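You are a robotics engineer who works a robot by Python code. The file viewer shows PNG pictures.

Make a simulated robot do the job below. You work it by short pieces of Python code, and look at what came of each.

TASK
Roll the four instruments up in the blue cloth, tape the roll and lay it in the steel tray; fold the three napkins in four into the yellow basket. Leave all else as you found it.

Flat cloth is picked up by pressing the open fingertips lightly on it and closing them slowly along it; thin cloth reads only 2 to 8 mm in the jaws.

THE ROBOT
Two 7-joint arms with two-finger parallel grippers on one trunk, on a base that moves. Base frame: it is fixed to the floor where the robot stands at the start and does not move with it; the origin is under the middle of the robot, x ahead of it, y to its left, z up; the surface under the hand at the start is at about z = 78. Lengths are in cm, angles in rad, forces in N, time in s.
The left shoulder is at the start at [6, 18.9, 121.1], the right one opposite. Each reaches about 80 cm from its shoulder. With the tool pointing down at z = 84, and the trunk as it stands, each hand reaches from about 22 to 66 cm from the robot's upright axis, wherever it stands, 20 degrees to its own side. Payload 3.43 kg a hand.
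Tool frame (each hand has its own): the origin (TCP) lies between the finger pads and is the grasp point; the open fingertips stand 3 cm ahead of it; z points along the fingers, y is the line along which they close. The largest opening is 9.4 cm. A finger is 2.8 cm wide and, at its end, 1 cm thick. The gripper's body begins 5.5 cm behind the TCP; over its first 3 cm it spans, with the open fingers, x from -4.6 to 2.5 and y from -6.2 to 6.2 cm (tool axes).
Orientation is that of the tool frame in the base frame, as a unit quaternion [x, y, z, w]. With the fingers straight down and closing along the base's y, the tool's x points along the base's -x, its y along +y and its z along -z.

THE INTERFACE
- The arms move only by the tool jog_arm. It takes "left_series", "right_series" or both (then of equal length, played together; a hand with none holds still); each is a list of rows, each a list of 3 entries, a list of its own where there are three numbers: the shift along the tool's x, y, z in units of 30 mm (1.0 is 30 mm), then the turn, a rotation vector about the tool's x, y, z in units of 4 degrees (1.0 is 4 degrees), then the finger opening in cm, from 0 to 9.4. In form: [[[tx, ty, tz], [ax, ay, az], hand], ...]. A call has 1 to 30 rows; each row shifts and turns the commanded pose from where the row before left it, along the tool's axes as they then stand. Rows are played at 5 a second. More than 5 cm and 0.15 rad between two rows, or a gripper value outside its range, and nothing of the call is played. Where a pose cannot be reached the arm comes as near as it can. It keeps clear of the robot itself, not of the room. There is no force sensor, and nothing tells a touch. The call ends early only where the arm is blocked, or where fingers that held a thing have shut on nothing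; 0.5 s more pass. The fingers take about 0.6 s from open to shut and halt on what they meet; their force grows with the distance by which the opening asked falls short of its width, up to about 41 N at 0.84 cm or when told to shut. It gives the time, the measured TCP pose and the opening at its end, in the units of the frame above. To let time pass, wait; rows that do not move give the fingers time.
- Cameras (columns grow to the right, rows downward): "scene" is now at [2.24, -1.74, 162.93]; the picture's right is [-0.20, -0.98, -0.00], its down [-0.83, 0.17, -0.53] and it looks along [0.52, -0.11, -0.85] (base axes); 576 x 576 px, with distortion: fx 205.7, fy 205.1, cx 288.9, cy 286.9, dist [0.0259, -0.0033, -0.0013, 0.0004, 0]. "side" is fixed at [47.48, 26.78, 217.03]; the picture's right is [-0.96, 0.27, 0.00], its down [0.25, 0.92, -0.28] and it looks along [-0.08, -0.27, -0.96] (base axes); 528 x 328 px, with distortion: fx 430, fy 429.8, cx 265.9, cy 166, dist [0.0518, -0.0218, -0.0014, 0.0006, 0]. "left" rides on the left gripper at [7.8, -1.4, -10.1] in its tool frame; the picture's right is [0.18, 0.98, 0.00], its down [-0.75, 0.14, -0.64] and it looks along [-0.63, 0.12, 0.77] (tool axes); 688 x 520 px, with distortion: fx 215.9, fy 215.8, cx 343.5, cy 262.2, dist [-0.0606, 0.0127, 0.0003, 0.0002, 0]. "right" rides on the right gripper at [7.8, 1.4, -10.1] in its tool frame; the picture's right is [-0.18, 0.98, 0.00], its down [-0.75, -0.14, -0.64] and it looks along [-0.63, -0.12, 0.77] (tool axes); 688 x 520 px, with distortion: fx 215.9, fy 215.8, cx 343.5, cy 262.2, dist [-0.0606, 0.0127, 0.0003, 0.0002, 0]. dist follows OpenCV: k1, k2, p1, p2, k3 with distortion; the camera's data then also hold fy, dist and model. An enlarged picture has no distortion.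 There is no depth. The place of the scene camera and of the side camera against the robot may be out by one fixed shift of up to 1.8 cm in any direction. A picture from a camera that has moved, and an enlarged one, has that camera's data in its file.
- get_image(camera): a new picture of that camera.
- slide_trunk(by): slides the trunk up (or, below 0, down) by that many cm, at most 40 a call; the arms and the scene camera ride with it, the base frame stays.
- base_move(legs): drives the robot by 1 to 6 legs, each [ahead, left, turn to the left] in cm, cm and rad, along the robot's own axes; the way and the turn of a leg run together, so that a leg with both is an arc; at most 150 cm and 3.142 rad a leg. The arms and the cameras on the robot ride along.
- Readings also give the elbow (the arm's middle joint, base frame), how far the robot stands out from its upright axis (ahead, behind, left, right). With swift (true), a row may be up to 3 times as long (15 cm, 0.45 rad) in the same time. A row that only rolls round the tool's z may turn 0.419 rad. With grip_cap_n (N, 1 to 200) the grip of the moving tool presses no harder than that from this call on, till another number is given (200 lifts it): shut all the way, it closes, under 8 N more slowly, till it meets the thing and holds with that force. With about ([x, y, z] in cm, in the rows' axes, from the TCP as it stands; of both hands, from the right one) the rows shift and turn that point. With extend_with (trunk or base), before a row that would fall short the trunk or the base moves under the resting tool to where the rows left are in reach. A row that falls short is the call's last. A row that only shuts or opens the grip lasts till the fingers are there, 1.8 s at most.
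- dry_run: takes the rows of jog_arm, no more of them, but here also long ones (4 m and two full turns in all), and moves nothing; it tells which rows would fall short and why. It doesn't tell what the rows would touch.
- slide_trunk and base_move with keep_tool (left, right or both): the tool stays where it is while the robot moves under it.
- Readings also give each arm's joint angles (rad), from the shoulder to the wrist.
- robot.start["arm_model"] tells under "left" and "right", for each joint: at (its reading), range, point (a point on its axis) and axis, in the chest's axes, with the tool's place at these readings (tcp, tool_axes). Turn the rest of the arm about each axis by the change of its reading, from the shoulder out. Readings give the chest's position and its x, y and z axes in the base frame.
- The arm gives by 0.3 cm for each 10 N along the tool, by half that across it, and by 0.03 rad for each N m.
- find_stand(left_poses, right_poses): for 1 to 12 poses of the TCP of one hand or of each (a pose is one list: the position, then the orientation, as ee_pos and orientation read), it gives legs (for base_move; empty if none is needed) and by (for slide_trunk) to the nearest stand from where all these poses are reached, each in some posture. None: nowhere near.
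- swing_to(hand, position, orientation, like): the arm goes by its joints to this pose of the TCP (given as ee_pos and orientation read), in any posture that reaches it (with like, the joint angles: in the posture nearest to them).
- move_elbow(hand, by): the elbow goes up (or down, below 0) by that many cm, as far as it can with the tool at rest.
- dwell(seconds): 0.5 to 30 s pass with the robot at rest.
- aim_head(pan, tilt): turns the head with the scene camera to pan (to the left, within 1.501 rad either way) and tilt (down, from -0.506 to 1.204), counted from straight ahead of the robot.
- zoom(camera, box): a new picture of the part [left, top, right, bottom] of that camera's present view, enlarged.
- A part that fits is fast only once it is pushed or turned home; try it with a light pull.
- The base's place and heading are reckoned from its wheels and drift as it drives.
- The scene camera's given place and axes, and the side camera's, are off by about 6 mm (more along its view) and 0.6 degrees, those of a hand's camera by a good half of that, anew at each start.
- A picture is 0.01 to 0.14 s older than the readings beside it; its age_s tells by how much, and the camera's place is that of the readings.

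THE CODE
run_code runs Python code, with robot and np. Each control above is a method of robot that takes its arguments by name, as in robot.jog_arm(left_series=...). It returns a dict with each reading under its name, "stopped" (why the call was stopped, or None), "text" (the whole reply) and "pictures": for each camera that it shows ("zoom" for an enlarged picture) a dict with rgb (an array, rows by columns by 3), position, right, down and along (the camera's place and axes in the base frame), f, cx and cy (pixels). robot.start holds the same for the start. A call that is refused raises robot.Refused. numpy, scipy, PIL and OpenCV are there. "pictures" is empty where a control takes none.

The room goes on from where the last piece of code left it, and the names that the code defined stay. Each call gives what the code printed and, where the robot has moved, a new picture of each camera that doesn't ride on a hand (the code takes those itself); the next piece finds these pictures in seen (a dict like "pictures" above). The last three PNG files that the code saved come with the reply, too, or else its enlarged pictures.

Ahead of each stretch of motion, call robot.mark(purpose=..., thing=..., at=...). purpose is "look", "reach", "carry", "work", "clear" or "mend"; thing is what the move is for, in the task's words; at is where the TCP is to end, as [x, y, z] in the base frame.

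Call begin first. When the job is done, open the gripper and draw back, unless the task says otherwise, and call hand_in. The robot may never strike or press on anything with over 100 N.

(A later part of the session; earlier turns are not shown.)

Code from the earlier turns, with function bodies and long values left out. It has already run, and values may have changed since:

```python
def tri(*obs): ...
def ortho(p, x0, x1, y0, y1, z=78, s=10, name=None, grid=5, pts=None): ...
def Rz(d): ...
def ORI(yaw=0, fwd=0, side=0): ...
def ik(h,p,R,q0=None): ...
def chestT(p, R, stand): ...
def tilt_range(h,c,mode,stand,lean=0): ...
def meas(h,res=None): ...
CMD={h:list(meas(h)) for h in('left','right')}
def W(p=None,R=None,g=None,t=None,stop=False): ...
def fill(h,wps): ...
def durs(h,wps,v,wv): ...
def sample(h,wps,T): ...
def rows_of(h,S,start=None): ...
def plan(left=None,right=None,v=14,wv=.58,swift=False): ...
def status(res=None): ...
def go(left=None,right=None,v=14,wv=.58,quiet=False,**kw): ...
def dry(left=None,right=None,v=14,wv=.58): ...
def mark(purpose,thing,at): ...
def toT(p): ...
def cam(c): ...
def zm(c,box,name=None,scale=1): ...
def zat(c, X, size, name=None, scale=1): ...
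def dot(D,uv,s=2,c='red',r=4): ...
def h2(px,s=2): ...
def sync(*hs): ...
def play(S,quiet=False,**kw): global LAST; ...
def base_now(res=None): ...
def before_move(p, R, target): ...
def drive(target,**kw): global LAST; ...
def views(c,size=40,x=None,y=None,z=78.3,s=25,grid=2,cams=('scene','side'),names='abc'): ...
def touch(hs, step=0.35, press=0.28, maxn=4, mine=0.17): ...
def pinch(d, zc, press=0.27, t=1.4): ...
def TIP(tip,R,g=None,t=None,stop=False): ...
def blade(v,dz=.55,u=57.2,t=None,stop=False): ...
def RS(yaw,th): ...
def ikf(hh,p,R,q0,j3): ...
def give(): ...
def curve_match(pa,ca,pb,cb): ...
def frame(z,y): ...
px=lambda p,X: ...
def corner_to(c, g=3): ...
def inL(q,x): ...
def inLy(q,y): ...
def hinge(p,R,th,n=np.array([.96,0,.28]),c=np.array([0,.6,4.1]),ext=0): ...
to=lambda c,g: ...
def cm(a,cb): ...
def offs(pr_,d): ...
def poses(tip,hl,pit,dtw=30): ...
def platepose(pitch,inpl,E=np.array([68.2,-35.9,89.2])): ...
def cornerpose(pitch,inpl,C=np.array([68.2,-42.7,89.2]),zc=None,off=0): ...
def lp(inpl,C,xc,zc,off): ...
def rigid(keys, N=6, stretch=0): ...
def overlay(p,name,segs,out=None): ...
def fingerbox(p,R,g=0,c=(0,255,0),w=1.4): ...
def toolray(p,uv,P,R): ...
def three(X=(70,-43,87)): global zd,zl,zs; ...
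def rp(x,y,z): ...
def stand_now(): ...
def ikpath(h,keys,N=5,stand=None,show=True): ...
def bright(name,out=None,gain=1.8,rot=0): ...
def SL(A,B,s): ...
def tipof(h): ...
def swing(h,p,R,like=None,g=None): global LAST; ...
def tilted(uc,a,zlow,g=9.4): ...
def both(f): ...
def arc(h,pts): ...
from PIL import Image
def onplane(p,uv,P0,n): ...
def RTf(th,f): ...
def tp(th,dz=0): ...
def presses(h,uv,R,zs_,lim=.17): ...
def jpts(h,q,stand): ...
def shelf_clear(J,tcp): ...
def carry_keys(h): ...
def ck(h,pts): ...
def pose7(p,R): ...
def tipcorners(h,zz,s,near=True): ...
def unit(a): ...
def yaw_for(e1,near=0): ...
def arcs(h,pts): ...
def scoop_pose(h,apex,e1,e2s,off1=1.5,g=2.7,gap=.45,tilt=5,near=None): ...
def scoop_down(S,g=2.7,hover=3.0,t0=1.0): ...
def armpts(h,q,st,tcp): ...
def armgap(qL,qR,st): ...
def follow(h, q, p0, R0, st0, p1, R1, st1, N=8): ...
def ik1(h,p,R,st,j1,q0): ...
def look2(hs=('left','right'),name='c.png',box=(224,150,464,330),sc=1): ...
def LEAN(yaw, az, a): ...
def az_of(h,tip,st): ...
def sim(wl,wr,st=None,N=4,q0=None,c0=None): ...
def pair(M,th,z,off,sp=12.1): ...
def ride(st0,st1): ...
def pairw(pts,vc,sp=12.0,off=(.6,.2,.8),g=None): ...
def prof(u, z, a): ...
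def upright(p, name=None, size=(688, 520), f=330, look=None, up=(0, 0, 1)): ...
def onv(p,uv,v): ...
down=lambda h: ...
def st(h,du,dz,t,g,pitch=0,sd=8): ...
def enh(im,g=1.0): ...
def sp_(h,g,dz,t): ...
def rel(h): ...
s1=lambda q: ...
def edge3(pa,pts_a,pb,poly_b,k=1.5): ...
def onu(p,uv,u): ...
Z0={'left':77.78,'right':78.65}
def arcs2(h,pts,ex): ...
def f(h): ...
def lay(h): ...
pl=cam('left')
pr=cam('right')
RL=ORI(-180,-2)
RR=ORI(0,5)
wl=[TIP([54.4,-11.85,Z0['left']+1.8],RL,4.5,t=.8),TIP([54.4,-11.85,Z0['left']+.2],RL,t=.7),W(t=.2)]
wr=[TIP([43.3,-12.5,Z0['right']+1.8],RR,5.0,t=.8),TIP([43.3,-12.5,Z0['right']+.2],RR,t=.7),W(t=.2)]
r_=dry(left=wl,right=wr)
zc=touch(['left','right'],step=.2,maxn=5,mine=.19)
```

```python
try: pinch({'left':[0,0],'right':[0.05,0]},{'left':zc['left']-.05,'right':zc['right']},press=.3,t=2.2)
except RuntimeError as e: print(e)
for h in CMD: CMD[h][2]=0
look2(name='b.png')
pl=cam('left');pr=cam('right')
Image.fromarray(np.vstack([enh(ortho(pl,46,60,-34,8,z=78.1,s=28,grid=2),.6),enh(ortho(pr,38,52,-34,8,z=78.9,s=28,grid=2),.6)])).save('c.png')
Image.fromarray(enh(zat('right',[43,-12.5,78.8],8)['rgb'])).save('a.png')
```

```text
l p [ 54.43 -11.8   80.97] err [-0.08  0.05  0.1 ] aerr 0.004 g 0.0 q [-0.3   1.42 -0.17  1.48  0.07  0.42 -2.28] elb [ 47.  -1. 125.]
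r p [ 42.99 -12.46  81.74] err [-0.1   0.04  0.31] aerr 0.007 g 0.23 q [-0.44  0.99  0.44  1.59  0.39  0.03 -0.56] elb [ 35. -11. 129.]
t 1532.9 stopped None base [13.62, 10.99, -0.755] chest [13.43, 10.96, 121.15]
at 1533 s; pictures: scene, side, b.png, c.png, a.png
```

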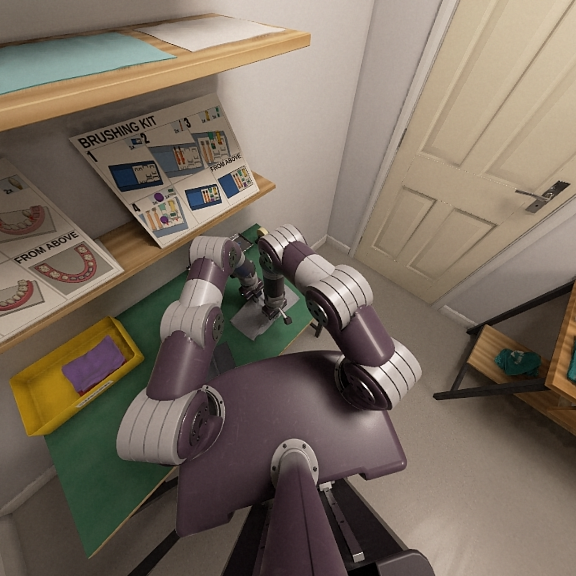

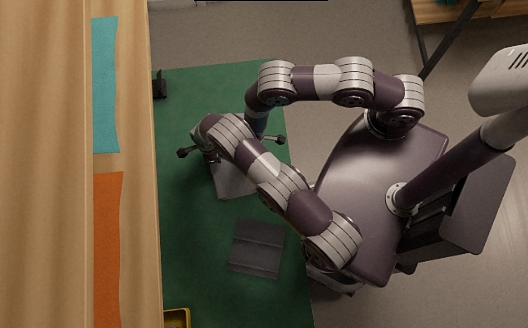

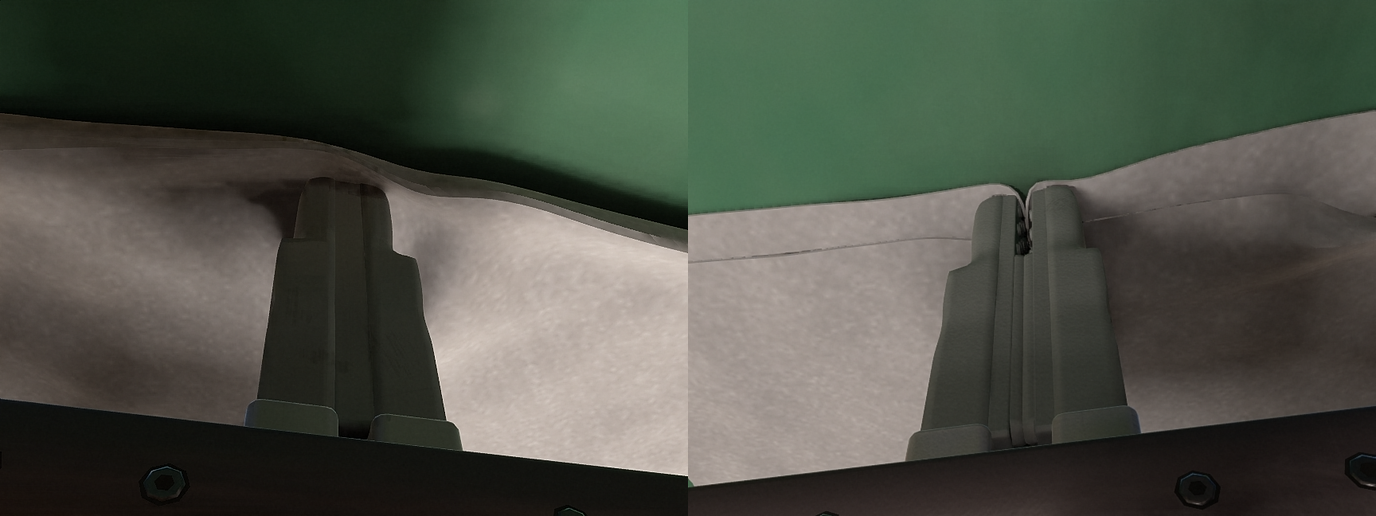

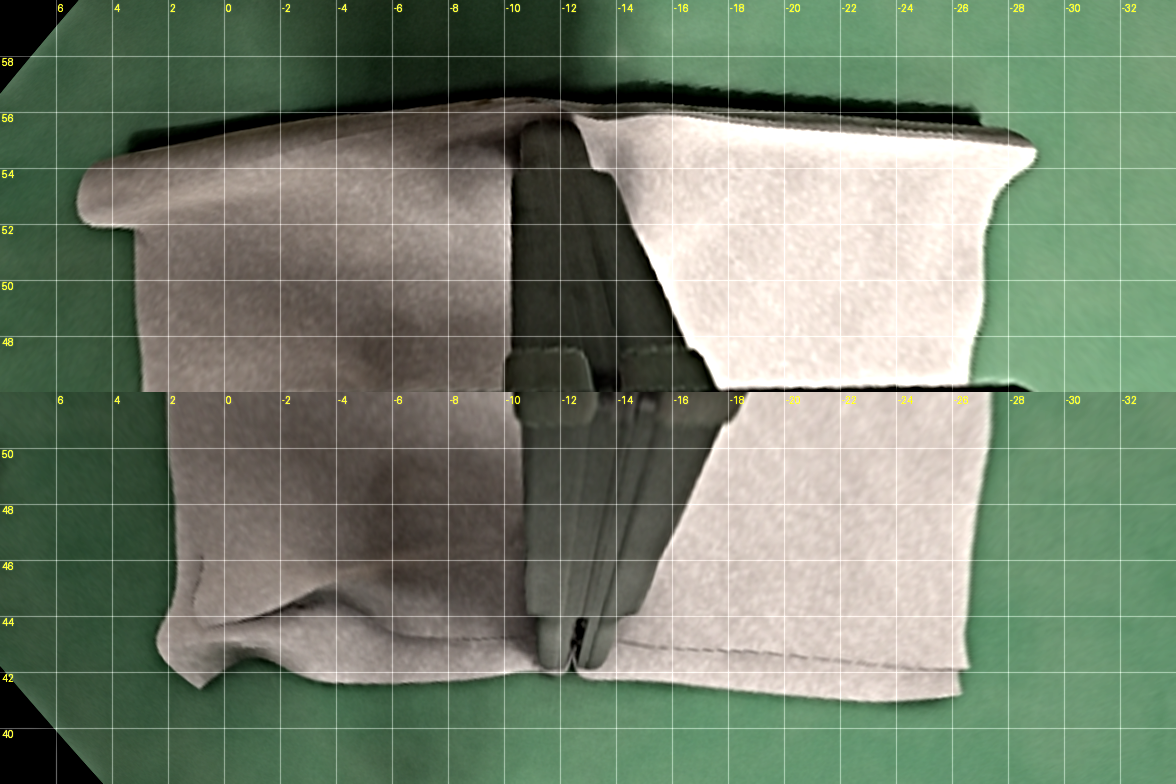

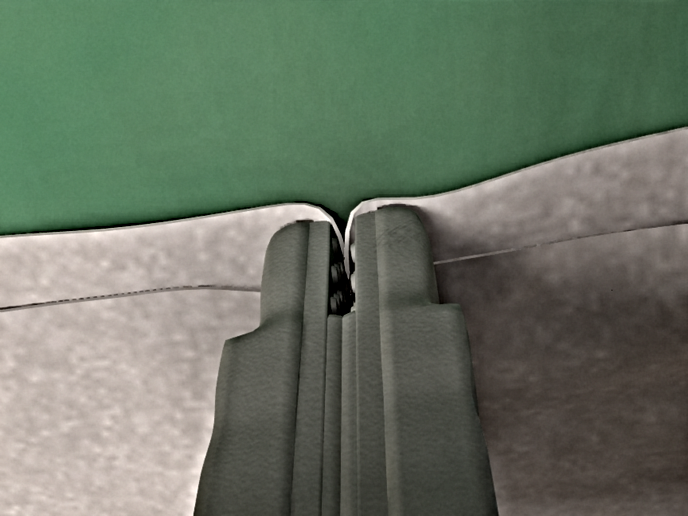

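```python
mark('mend','grey napkin',[54,-11.8,80.9])
RL=ORI(-180,-3)
wl=[TIP([54.3,-11.85,Z0['left']+1.6],RL,0,t=.6),TIP([54.0,-11.85,Z0['left']+1.8],RL,5.0,t=.8),TIP([53.9,-11.85,Z0['left']-.05],RL,5.0,t=.8),W(t=.2)]
sim(wl,[W()]*4);r_=dry(left=wl);assert 'every row' in r_['text']
go(left=wl)
zl=touch(['left'],step=.15,maxn=3,mine=.26);status()
Image.fromarray(enh(zat('left',[54,-11.9,78],10)['rgb'])).save('b.png')
```

```text
L [-0.3   1.4  -0.17  1.49  0.09  0.46 -2.31] 0.0 R [-0.44  0.97  0.5   1.54  0.41  0.04 -0.59] 0.0 gap 2.9 shelf [np.float64(19.3), np.float64(33.2)]
L [-0.31  1.39 -0.17  1.51  0.1   0.45 -2.3 ] 0.0 R [-0.44  0.97  0.5   1.54  0.41  0.04 -0.59] 0.0 gap 2.7 shelf [np.float64(19.5), np.float64(33.2)]
L [-0.31  1.44 -0.17  1.46  0.1   0.44 -2.3 ] 0.0 R [-0.44  0.97  0.5   1.54  0.41  0.04 -0.59] 0.0 gap 2.6 shelf [np.float64(20.2), np.float64(33.2)]
L [-0.31  1.44 -0.17  1.46  0.1   0.44 -2.3 ] 0.0 R [-0.44  0.97  0.5   1.54  0.41  0.04 -0.59] 0.0 gap 2.6 shelf [np.float64(20.2), np.float64(33.2)]
12 rows; every row is in reach
l p [ 53.98 -11.83  80.91] err [-0.08  0.02  0.18] aerr 0.006 g 5.02 q [-0.3   1.42 -0.16  1.48  0.11  0.44 -2.31] elb [ 47.  -1. 125.]
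r p [ 42.99 -12.46  81.74] err [-0.1   0.04  0.31] aerr 0.008 g 0.23 q [-0.44  0.99  0.44  1.59  0.39  0.03 -0.56] elb [ 35. -11. 129.]
t 1535.4 stopped None base [13.62, 10.99, -0.757] chest [13.38, 10.97, 121.16]
touch {'left': 80.88} {'left': 0.3}
l p [ 53.97 -11.85  80.88] err [-0.09 -0.    0.3 ] aerr 0.004 g 5.02 q [-0.3   1.42 -0.16  1.47  0.1   0.44 -2.31] elb [ 47.  -1. 125.]
r p [ 42.98 -12.46  81.74] err [-0.11  0.04  0.31] aerr 0.008 g 0.23 q [-0.44  0.99  0.44  1.59  0.39  0.03 -0.56] elb [ 35. -11. 129.]
t 1536.0 stopped None base [13.62, 10.99, -0.755] chest [13.37, 11.0, 121.14]
at 1536 s; pictures: scene, side, b.png
```

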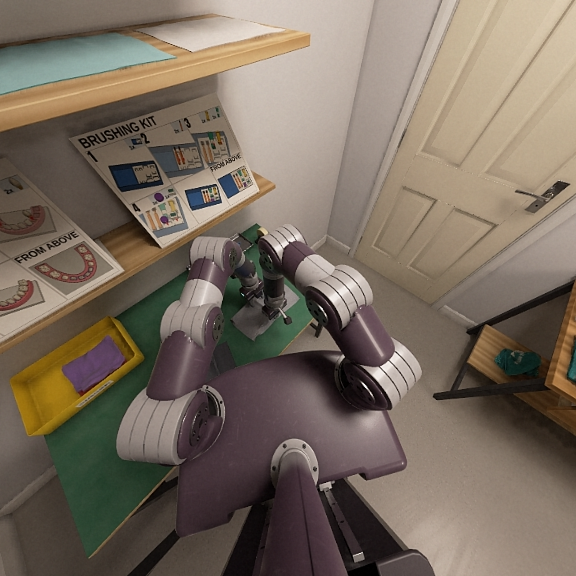

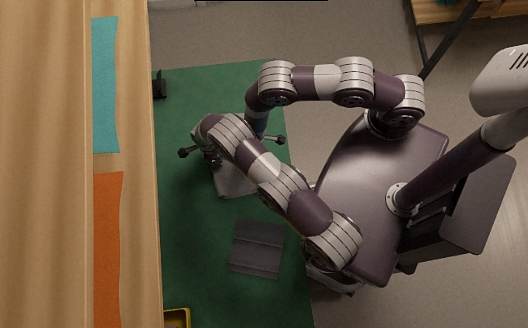

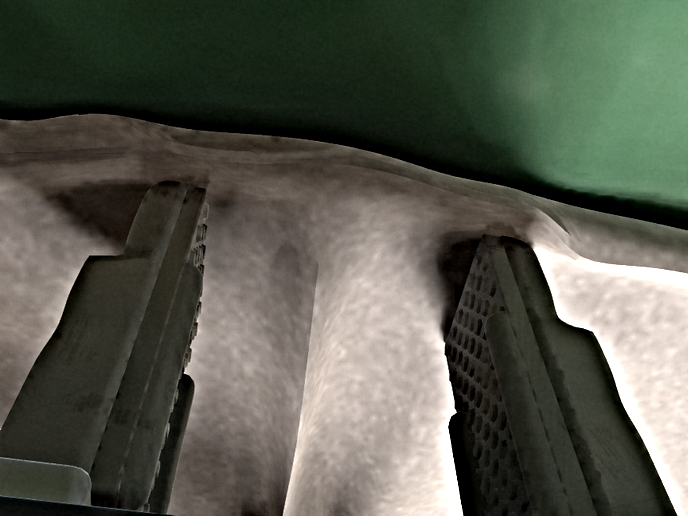

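```python
try: pinch({'left':[0,0]},zl,press=.33,t=2.2)
except RuntimeError as e: print(e)
for h in CMD: CMD[h][2]=0
look2(name='b.png')
pl=cam('left');pr=cam('right')
Image.fromarray(np.vstack([enh(ortho(pl,46,60,-34,8,z=78.1,s=28,grid=2),.6),enh(ortho(pr,38,52,-34,8,z=78.9,s=28,grid=2),.6)])).save('c.png')
```

```text
l p [ 53.97 -11.81  80.84] err [-0.09  0.04  0.29] aerr 0.003 g 0.2 q [-0.31  1.42 -0.15  1.47  0.09  0.44 -2.3 ] elb [ 47.  -1. 125.]
r p [ 42.99 -12.46  81.74] err [-0.1   0.04  0.31] aerr 0.008 g 0.23 q [-0.44  0.99  0.44  1.59  0.39  0.03 -0.56] elb [ 35. -11. 129.]
t 1542.4 stopped None base [13.62, 10.99, -0.755] chest [13.38, 11.0, 121.14]
at 1543 s; pictures: scene, side, b.png, c.png
```

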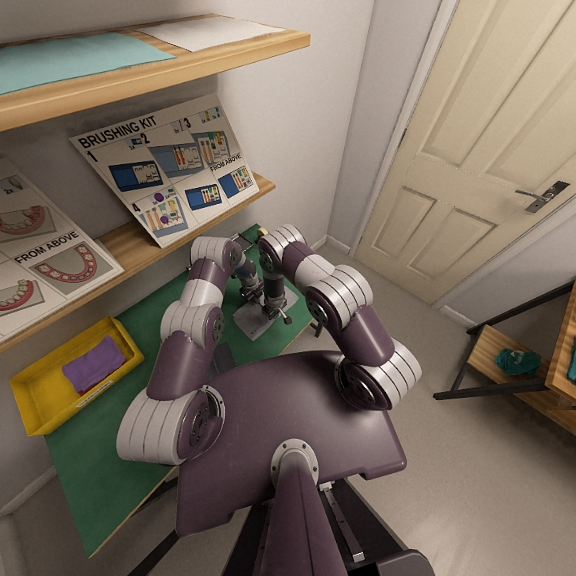

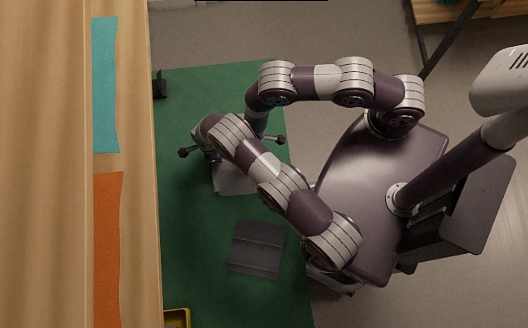

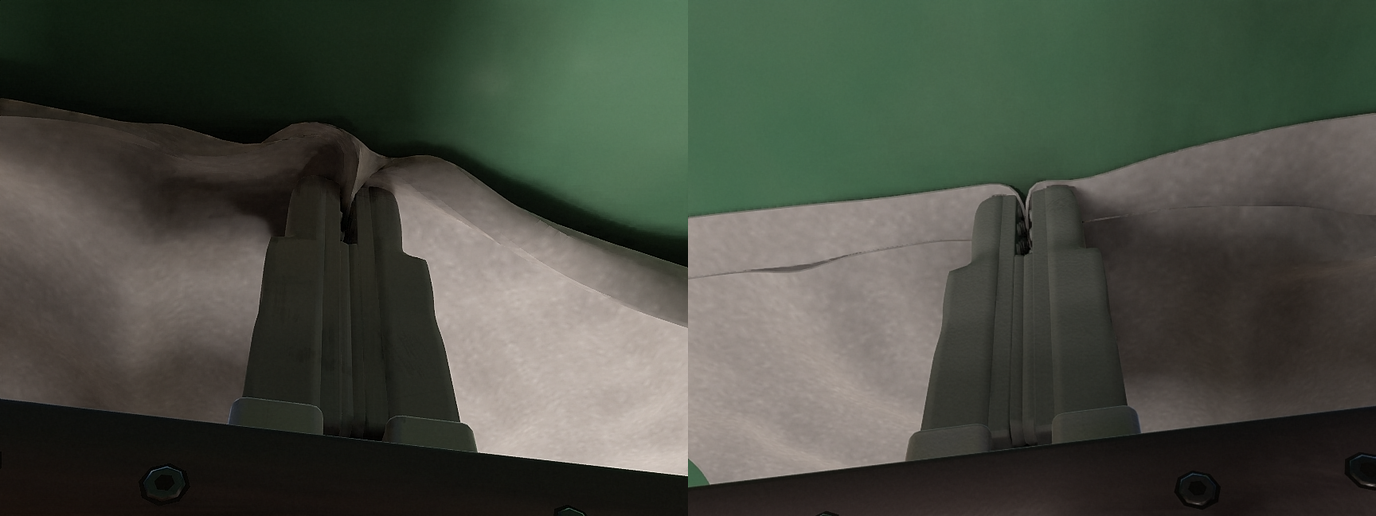

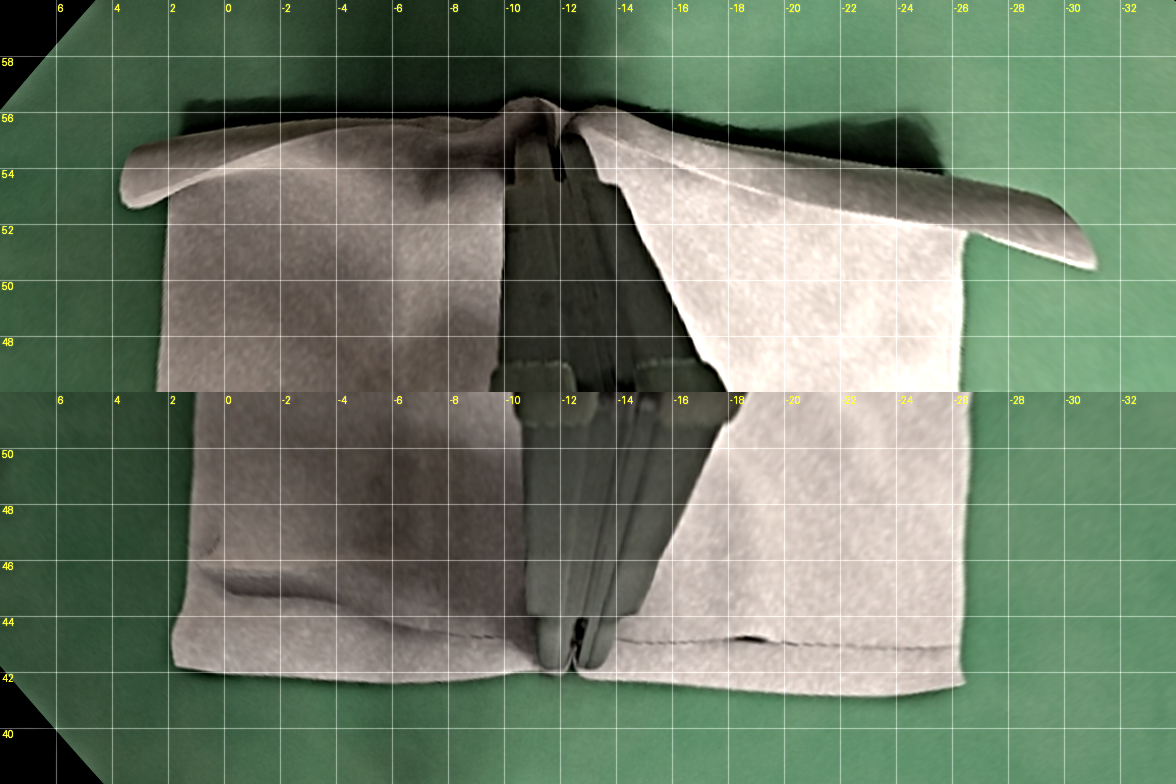

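```python
mark('work','grey napkin',[48.5,-12.3,98])
st_=stand_now();tL,tR=tipof('left'),tipof('right');print(tL,tR,az_of('right',tR,st_))
azr=az_of('right',tR,st_)
wl=[TIP(tL+[0.1,0,7.3],ORI(-180,-2),0,t=1.6),TIP(tL+[0.2,0,16.5],ORI(-180,-1),t=1.4)]
wr=[TIP(tR+[-.1,0,7.3],LEAN(0,azr+1,7),0,t=1.6),TIP(tR+[-.2,0,16.5],LEAN(0,azr+.5,12),t=1.4)]
sim(wl,wr);r_=dry(left=wl,right=wr)
```

```text
[ 53.9       -11.85       77.5541114] [ 43.35       -12.5         78.44141591] -9.884372707122195
L [-0.32  1.24 -0.17  1.62  0.06  0.48 -2.26] 0.0 R [-0.44  0.9   0.19  1.92  0.31  0.01 -0.49] 0.0 gap 3.0 shelf [np.float64(18.8), np.float64(33.0)]
L [-0.32  1.02 -0.22  1.74  0.02  0.61 -2.22] 0.0 R [-0.44  0.71 -0.03  2.21  0.1   0.04 -0.28] 0.0 gap 5.6 shelf [np.float64(19.2), np.float64(32.8)]
15 rows; every row is in reach
at 1543 s; pictures: scene, side
```

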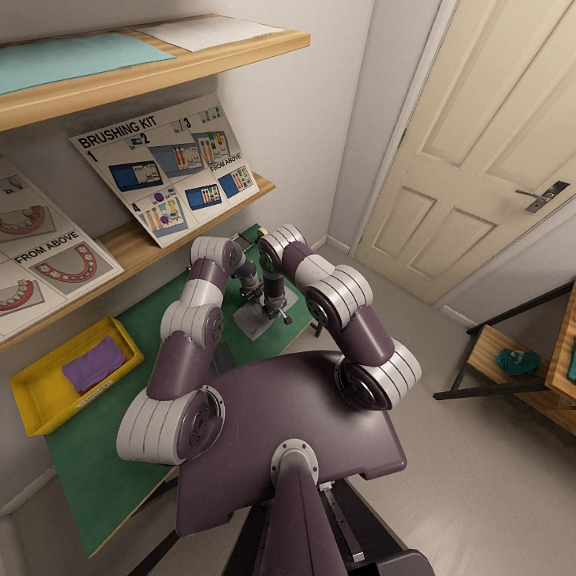

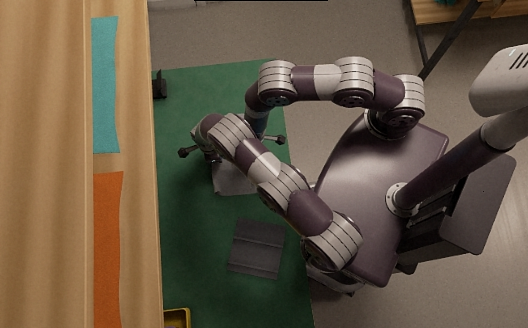

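```python
wl=[TIP(tL+[0.1,0,7.3],ORI(-180,-3),0,t=1.6),TIP(tL+[0.2,0,16.5],ORI(-180,-2),t=1.4)]
wr=[TIP(tR+[-.1,0,7.3],LEAN(0,azr+3,4.5),0,t=1.6),TIP(tR+[-.2,0,16.5],LEAN(0,azr+1,7.5),t=1.4)]
sim(wl,wr);r_=dry(left=wl,right=wr);assert 'every row' in r_['text']
go(left=wl,right=wr)
look2(box=(194,110,494,335),name='b.png')
Image.fromarray(enh(zat('scene',[48,-12,86],36)['rgb'])).resize((1000,1000),Image.LANCZOS).save('c.png')
```

```text
L [-0.31  1.24 -0.17  1.61  0.09  0.5  -2.29] 0.0 R [-0.44  0.89  0.22  1.86  0.06  0.1  -0.23] 0.0 gap 3.1 shelf [np.float64(18.4), np.float64(32.1)]
L [-0.32  1.03 -0.22  1.73  0.05  0.63 -2.25] 0.0 R [-0.44  0.62  0.17  2.03  0.02  0.19 -0.19] 0.0 gap 4.7 shelf [np.float64(18.9), np.float64(32.1)]
15 rows; every row is in reach
l p [ 54.17 -11.84  97.1 ] err [-0.03  0.01  0.05] aerr 0.003 g 0.2 q [-0.31  1.   -0.18  1.72  0.05  0.62 -2.26] elb [ 44.   3. 138.]
r p [ 42.73 -12.36  97.91] err [-0.03  0.08 -0.01] aerr 0.008 g 0.23 q [-0.46  0.68  0.05  2.09 -0.02  0.19 -0.14] elb [ 28. -10. 143.]
t 1545.8 stopped None base [13.62, 10.99, -0.755] chest [13.45, 10.92, 121.14]
at 1547 s; pictures: scene, side, b.png, c.png
```

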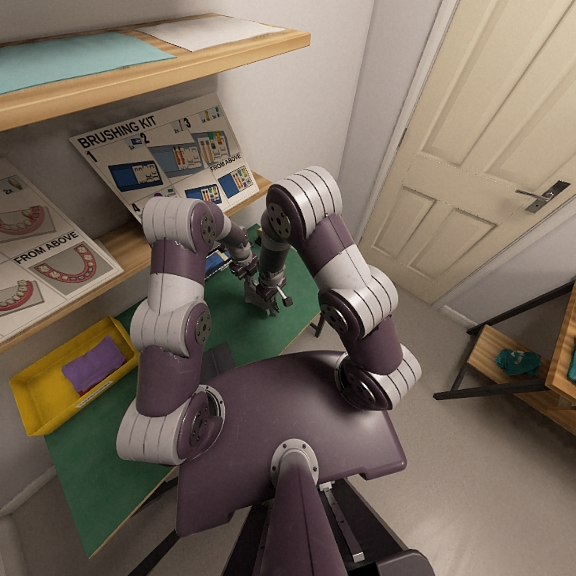

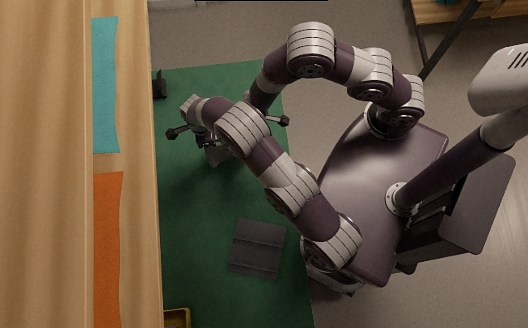

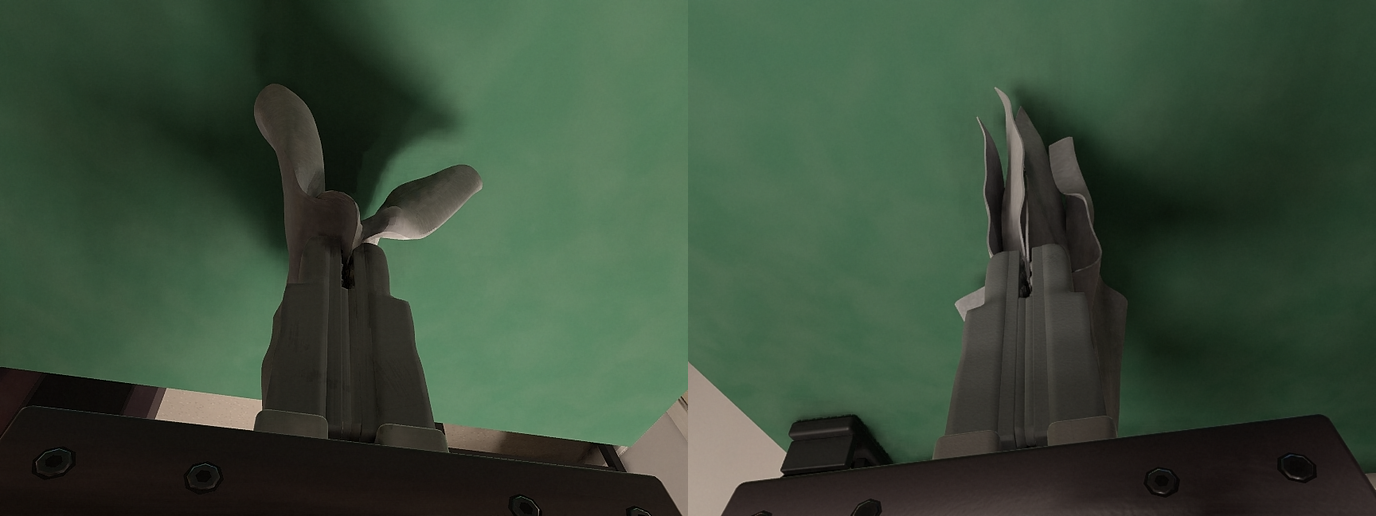

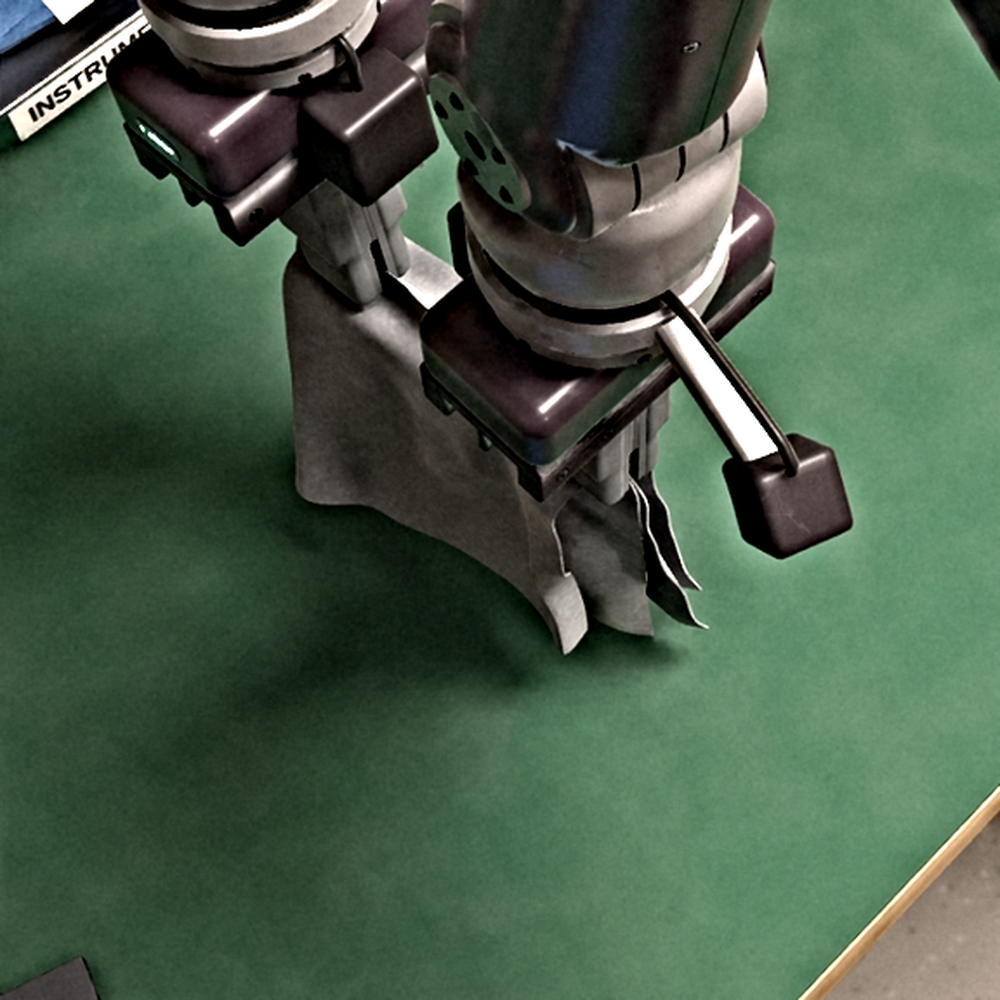

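```python
mark('carry','grey napkin',[74,47,84])
st_=stand_now();o0=np.array([.9,-.6,.9]);o1=Rz(st_[2])@np.array([.6,.2,.8]);wl=[];wr=[];thf=90+st_[2]
for th,z,s,pl_,pr_,Mm in((18,97,.33,4,10,[51.5,-14]),(thf,100,1,14,14,[54.3,-17.2])):
    a,b=pair(np.array(Mm),th,z+.4,o0+(o1-o0)*s,11.95)
    wl.append(TIP(a,LEAN(-180+th,az_of('left',a,st_),pl_),t=1.2));wr.append(TIP(b,LEAN(th,az_of('right',b,st_),pr_),t=1.2))
sim(wl,wr)
r_=dry(left=wl,right=wr)
```

```text
L [-0.28  0.94 -0.2   1.75 -0.    0.58 -1.93] 0.0 R [-0.37  0.68 -0.    2.01  0.    0.28 -0.56] 0.0 gap 4.4 shelf [np.float64(17.3), np.float64(29.0)]
L [-0.28  0.81 -0.18  1.91 -0.    0.36 -1.29] 0.0 R [-0.27  0.75 -0.07  1.82  0.    0.4  -1.3 ] 0.0 gap 5.0 shelf [np.float64(17.4), np.float64(23.9)]
12 rows; every row is in reach
at 1548 s; pictures: scene, side
```

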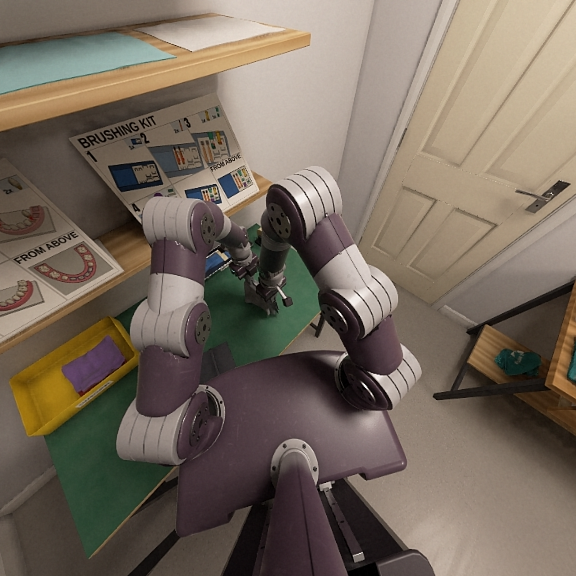

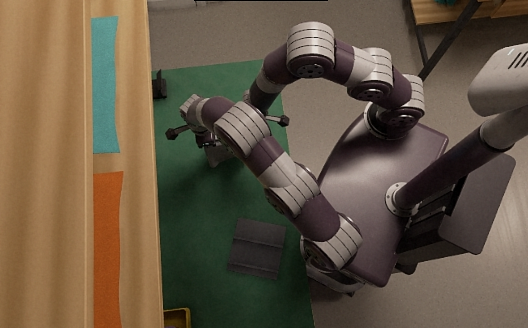

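```python
wl=[];wr=[]
for th,z,s,pl_,pr_,Mm in((18,97,.33,4,10,[50.8,-13.6]),(thf,100,1,14,14,[53.1,-16.5])):
    a,b=pair(np.array(Mm),th,z+.4,o0+(o1-o0)*s,11.95)
    wl.append(TIP(a,LEAN(-180+th,az_of('left',a,st_),pl_),t=1.2));wr.append(TIP(b,LEAN(th,az_of('right',b,st_),pr_),t=1.2))
sim(wl,wr)
r_=dry(left=wl,right=wr);assert 'every row' in r_['text']
go(left=wl,right=wr)
drive((11.8,35.7,0))
for h in CMD: CMD[h][2]=0
print(tipof('left'),tipof('right'))
look2(box=(194,100,494,325),name='b.png')
ps=cam('scene');zs=zat('scene',[75,48,82],46)
Image.fromarray(enh(zs['rgb'],.5)).resize((1000,1000),Image.LANCZOS).save('c.png')
ortho(zs,60,96,28,72,z=80,s=22,name='a.png',grid=2)
```

```text
L [-0.29  0.92 -0.19  1.78 -0.    0.56 -1.92] 0.0 R [-0.38  0.66  0.01  2.04  0.    0.26 -0.56] 0.0 gap 4.4 shelf [np.float64(18.0), np.float64(29.7)]
L [-0.29  0.78 -0.17  1.96 -0.    0.33 -1.28] 0.0 R [-0.28  0.71 -0.06  1.88  0.    0.37 -1.29] 0.0 gap 5.0 shelf [np.float64(18.6), np.float64(25.0)]
12 rows; every row is in reach
l p [ 55.72 -11.06 103.01] err [-0.09 -0.09  0.1 ] aerr 0.006 g 0.2 q [-0.28  0.75 -0.14  1.96  0.02  0.33 -1.31] elb [ 42.   7. 144.]
r p [ 49.28 -21.23 103.74] err [ 0.02 -0.    0.03] aerr 0.006 g 0.23 q [-0.29  0.7  -0.04  1.87 -0.    0.37 -1.28] elb [ 27. -13. 144.]
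t 1550.7 stopped None base [13.62, 10.99, -0.755] chest [13.43, 10.9, 121.14]
base now [1.1717e+01 3.6194e+01 1.0000e-03] None
l p [ 61.16  42.13 102.95] err [0. 0. 0.] aerr 0.000 g 0.2 q [-0.28  0.75 -0.14  1.96  0.    0.33 -1.29] elb [ 39.  49. 144.]
r p [ 61.85  30.07 103.66] err [0. 0. 0.] aerr 0.000 g 0.23 q [-0.29  0.7  -0.04  1.87 -0.01  0.37 -1.28] elb [ 39.  24. 144.]
t 1553.0 stopped None base [16.58, 34.24, -0.137] chest [16.57, 33.87, 121.12]
[ 61.8501953   41.92119938 100.03755508] [ 62.55352029  30.2727534  100.74984543]
at 1554 s; pictures: scene, side, b.png, c.png, a.png
```

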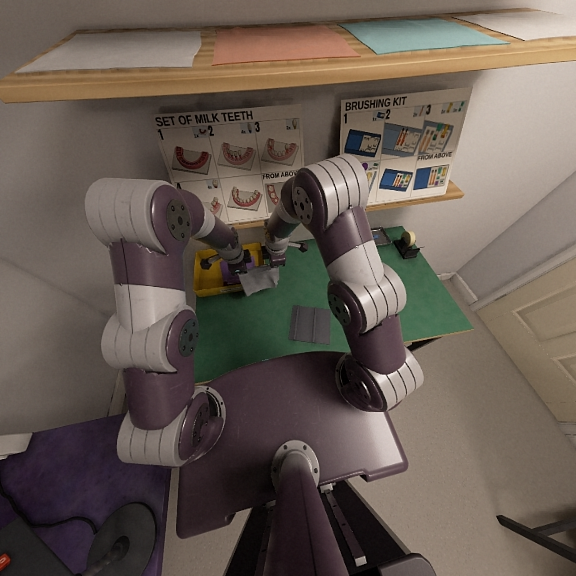

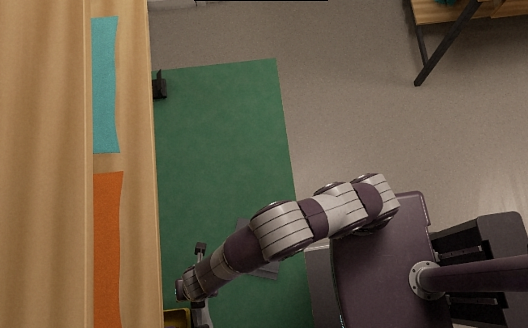

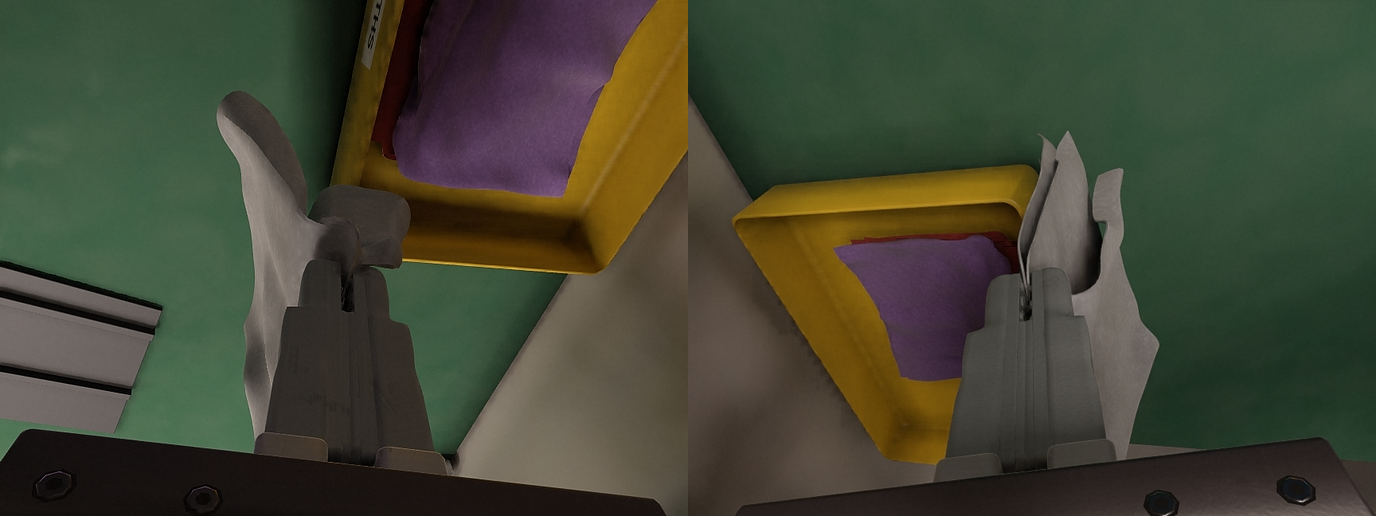

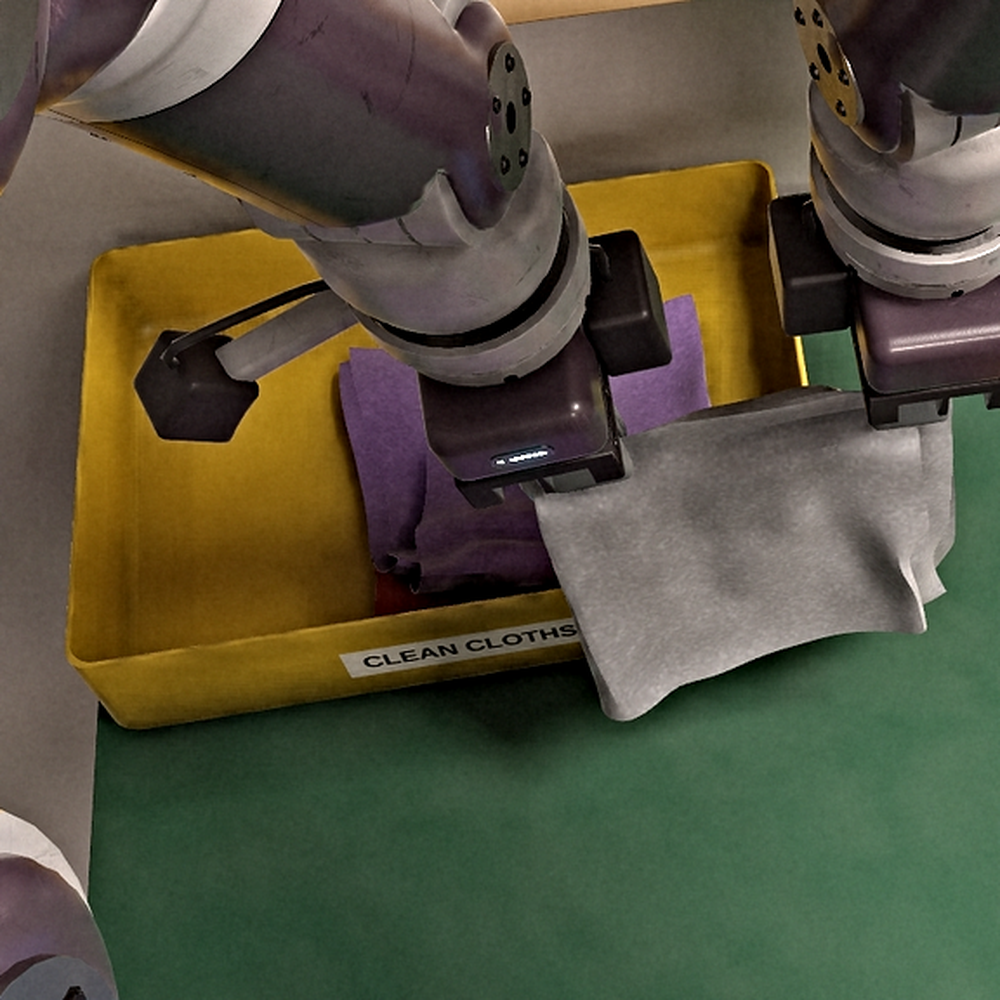

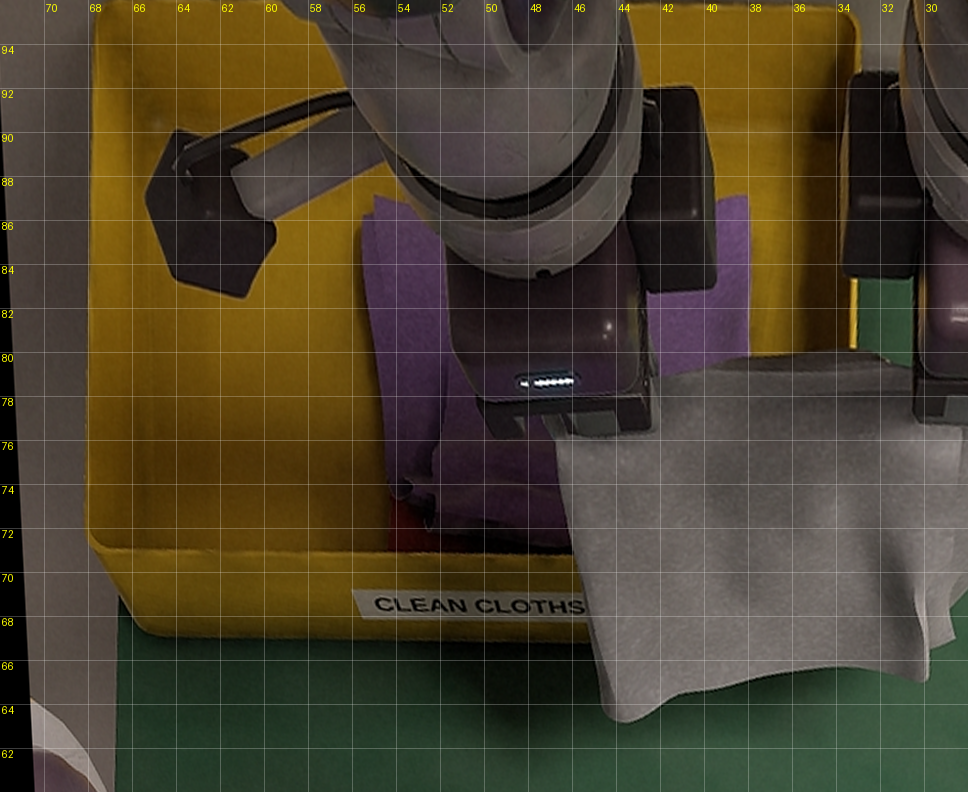

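```python
pl=cam('left');pr=cam('right')
zl=zm('left',[194,100,494,325]);zr=zm('right',[194,100,494,325])
print('near-left bottom',tri((zs,s1((622,720))),(zl,(232,92))))
print('right bottom tips',tri((zs,s1((945,593))),(zr,(380,131))),tri((zs,s1((926,632))),(zr,(433,168))))
print('purple far right',tri((zs,s1((692,294))),(zr,(146,246))),tri((zs,s1((692,294))),(zl,(564,196))),tri((zr,(146,246)),(zl,(564,196))))
print('purple far left',tri((zs,s1((350,348))),(zr,(213,377))))
print('basket near right corner',tri((zl,(598,272)),(zr,(46,218))))
for p in [(65,101.5,30),(70.5,100.5,47),(70.5,100.5,50),(76.5,97.0,60),(76.5,98,63),(82,97,67),(87,95.4,68),(87,96.4,70),(88.6,95.2,68),(86.6,93.9,61),(86.6,93.9,63),(82.5,91.8,50),(82.5,91.8,53),(78.5,88.7,37),(78.5,88.7,40),(75,85.2,22),(72.7,82.3,12)]: print(p,prof(*p))
Image.fromarray(np.hstack([enh(ortho(pl,64,94,30,68,z=80.3,s=18,grid=2),.5),enh(ortho(pr,64,94,30,68,z=81.1,s=18,grid=2),.5)])).save('a.png')
Image.fromarray(np.hstack([pl['rgb'],pr['rgb']])).save('b.png')
ortho(ps,60,95,0,80,z=111,s=14,name='c.png',grid=2)
```

```text
near-left bottom (array([59.25, 43.46, 86.13]), array([0.44, 0.44]))
right bottom tips (array([63.28, 29.48, 86.42]), array([0.6, 0.6])) (array([60.37, 30.79, 88.44]), array([0.71, 0.71]))
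purple far right (array([85.36, 37.86, 82.15]), array([0.11, 0.11])) (array([87.24, 37.97, 79.09]), array([0.5, 0.5])) (array([86.07, 38.5 , 80.59]), array([0.62, 0.62]))
purple far left (array([86.71, 54.78, 80.79]), array([0.25, 0.25]))
basket near right corner (array([90.5 , 33.72, 84.01]), array([0.73, 0.73]))
(65, 101.5, 30) (np.float64(7.3), np.float64(16.4))
(70.5, 100.5, 47) (np.float64(5.0), np.float64(14.9))
(70.5, 100.5, 50) (np.float64(5.5), np.float64(14.9))
(76.5, 97.0, 60) (np.float64(3.0), np.float64(11.0))
(76.5, 98, 63) (np.float64(2.6), np.float64(11.4))
(82, 97, 67) (np.float64(1.8), np.float64(10.3))
(87, 95.4, 68) (np.float64(2.4), np.float64(10.5))
(87, 96.4, 70) (np.float64(1.8), np.float64(11.0))
(88.6, 95.2, 68) (np.float64(2.6), np.float64(11.0))
(86.6, 93.9, 61) (np.float64(2.5), np.float64(10.6))
(86.6, 93.9, 63) (np.float64(2.9), np.float64(10.2))
(82.5, 91.8, 50) (np.float64(2.8), np.float64(8.5))
(82.5, 91.8, 53) (np.float64(3.3), np.float64(8.0))
(78.5, 88.7, 37) (np.float64(3.9), np.float64(6.8))
(78.5, 88.7, 40) (np.float64(4.8), np.float64(6.3))
(75, 85.2, 22) (np.float64(3.1), np.float64(5.0))
(72.7, 82.3, 12) (np.float64(2.7), np.float64(2.3))
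at 1555 s; pictures: a.png, b.png, c.png
```

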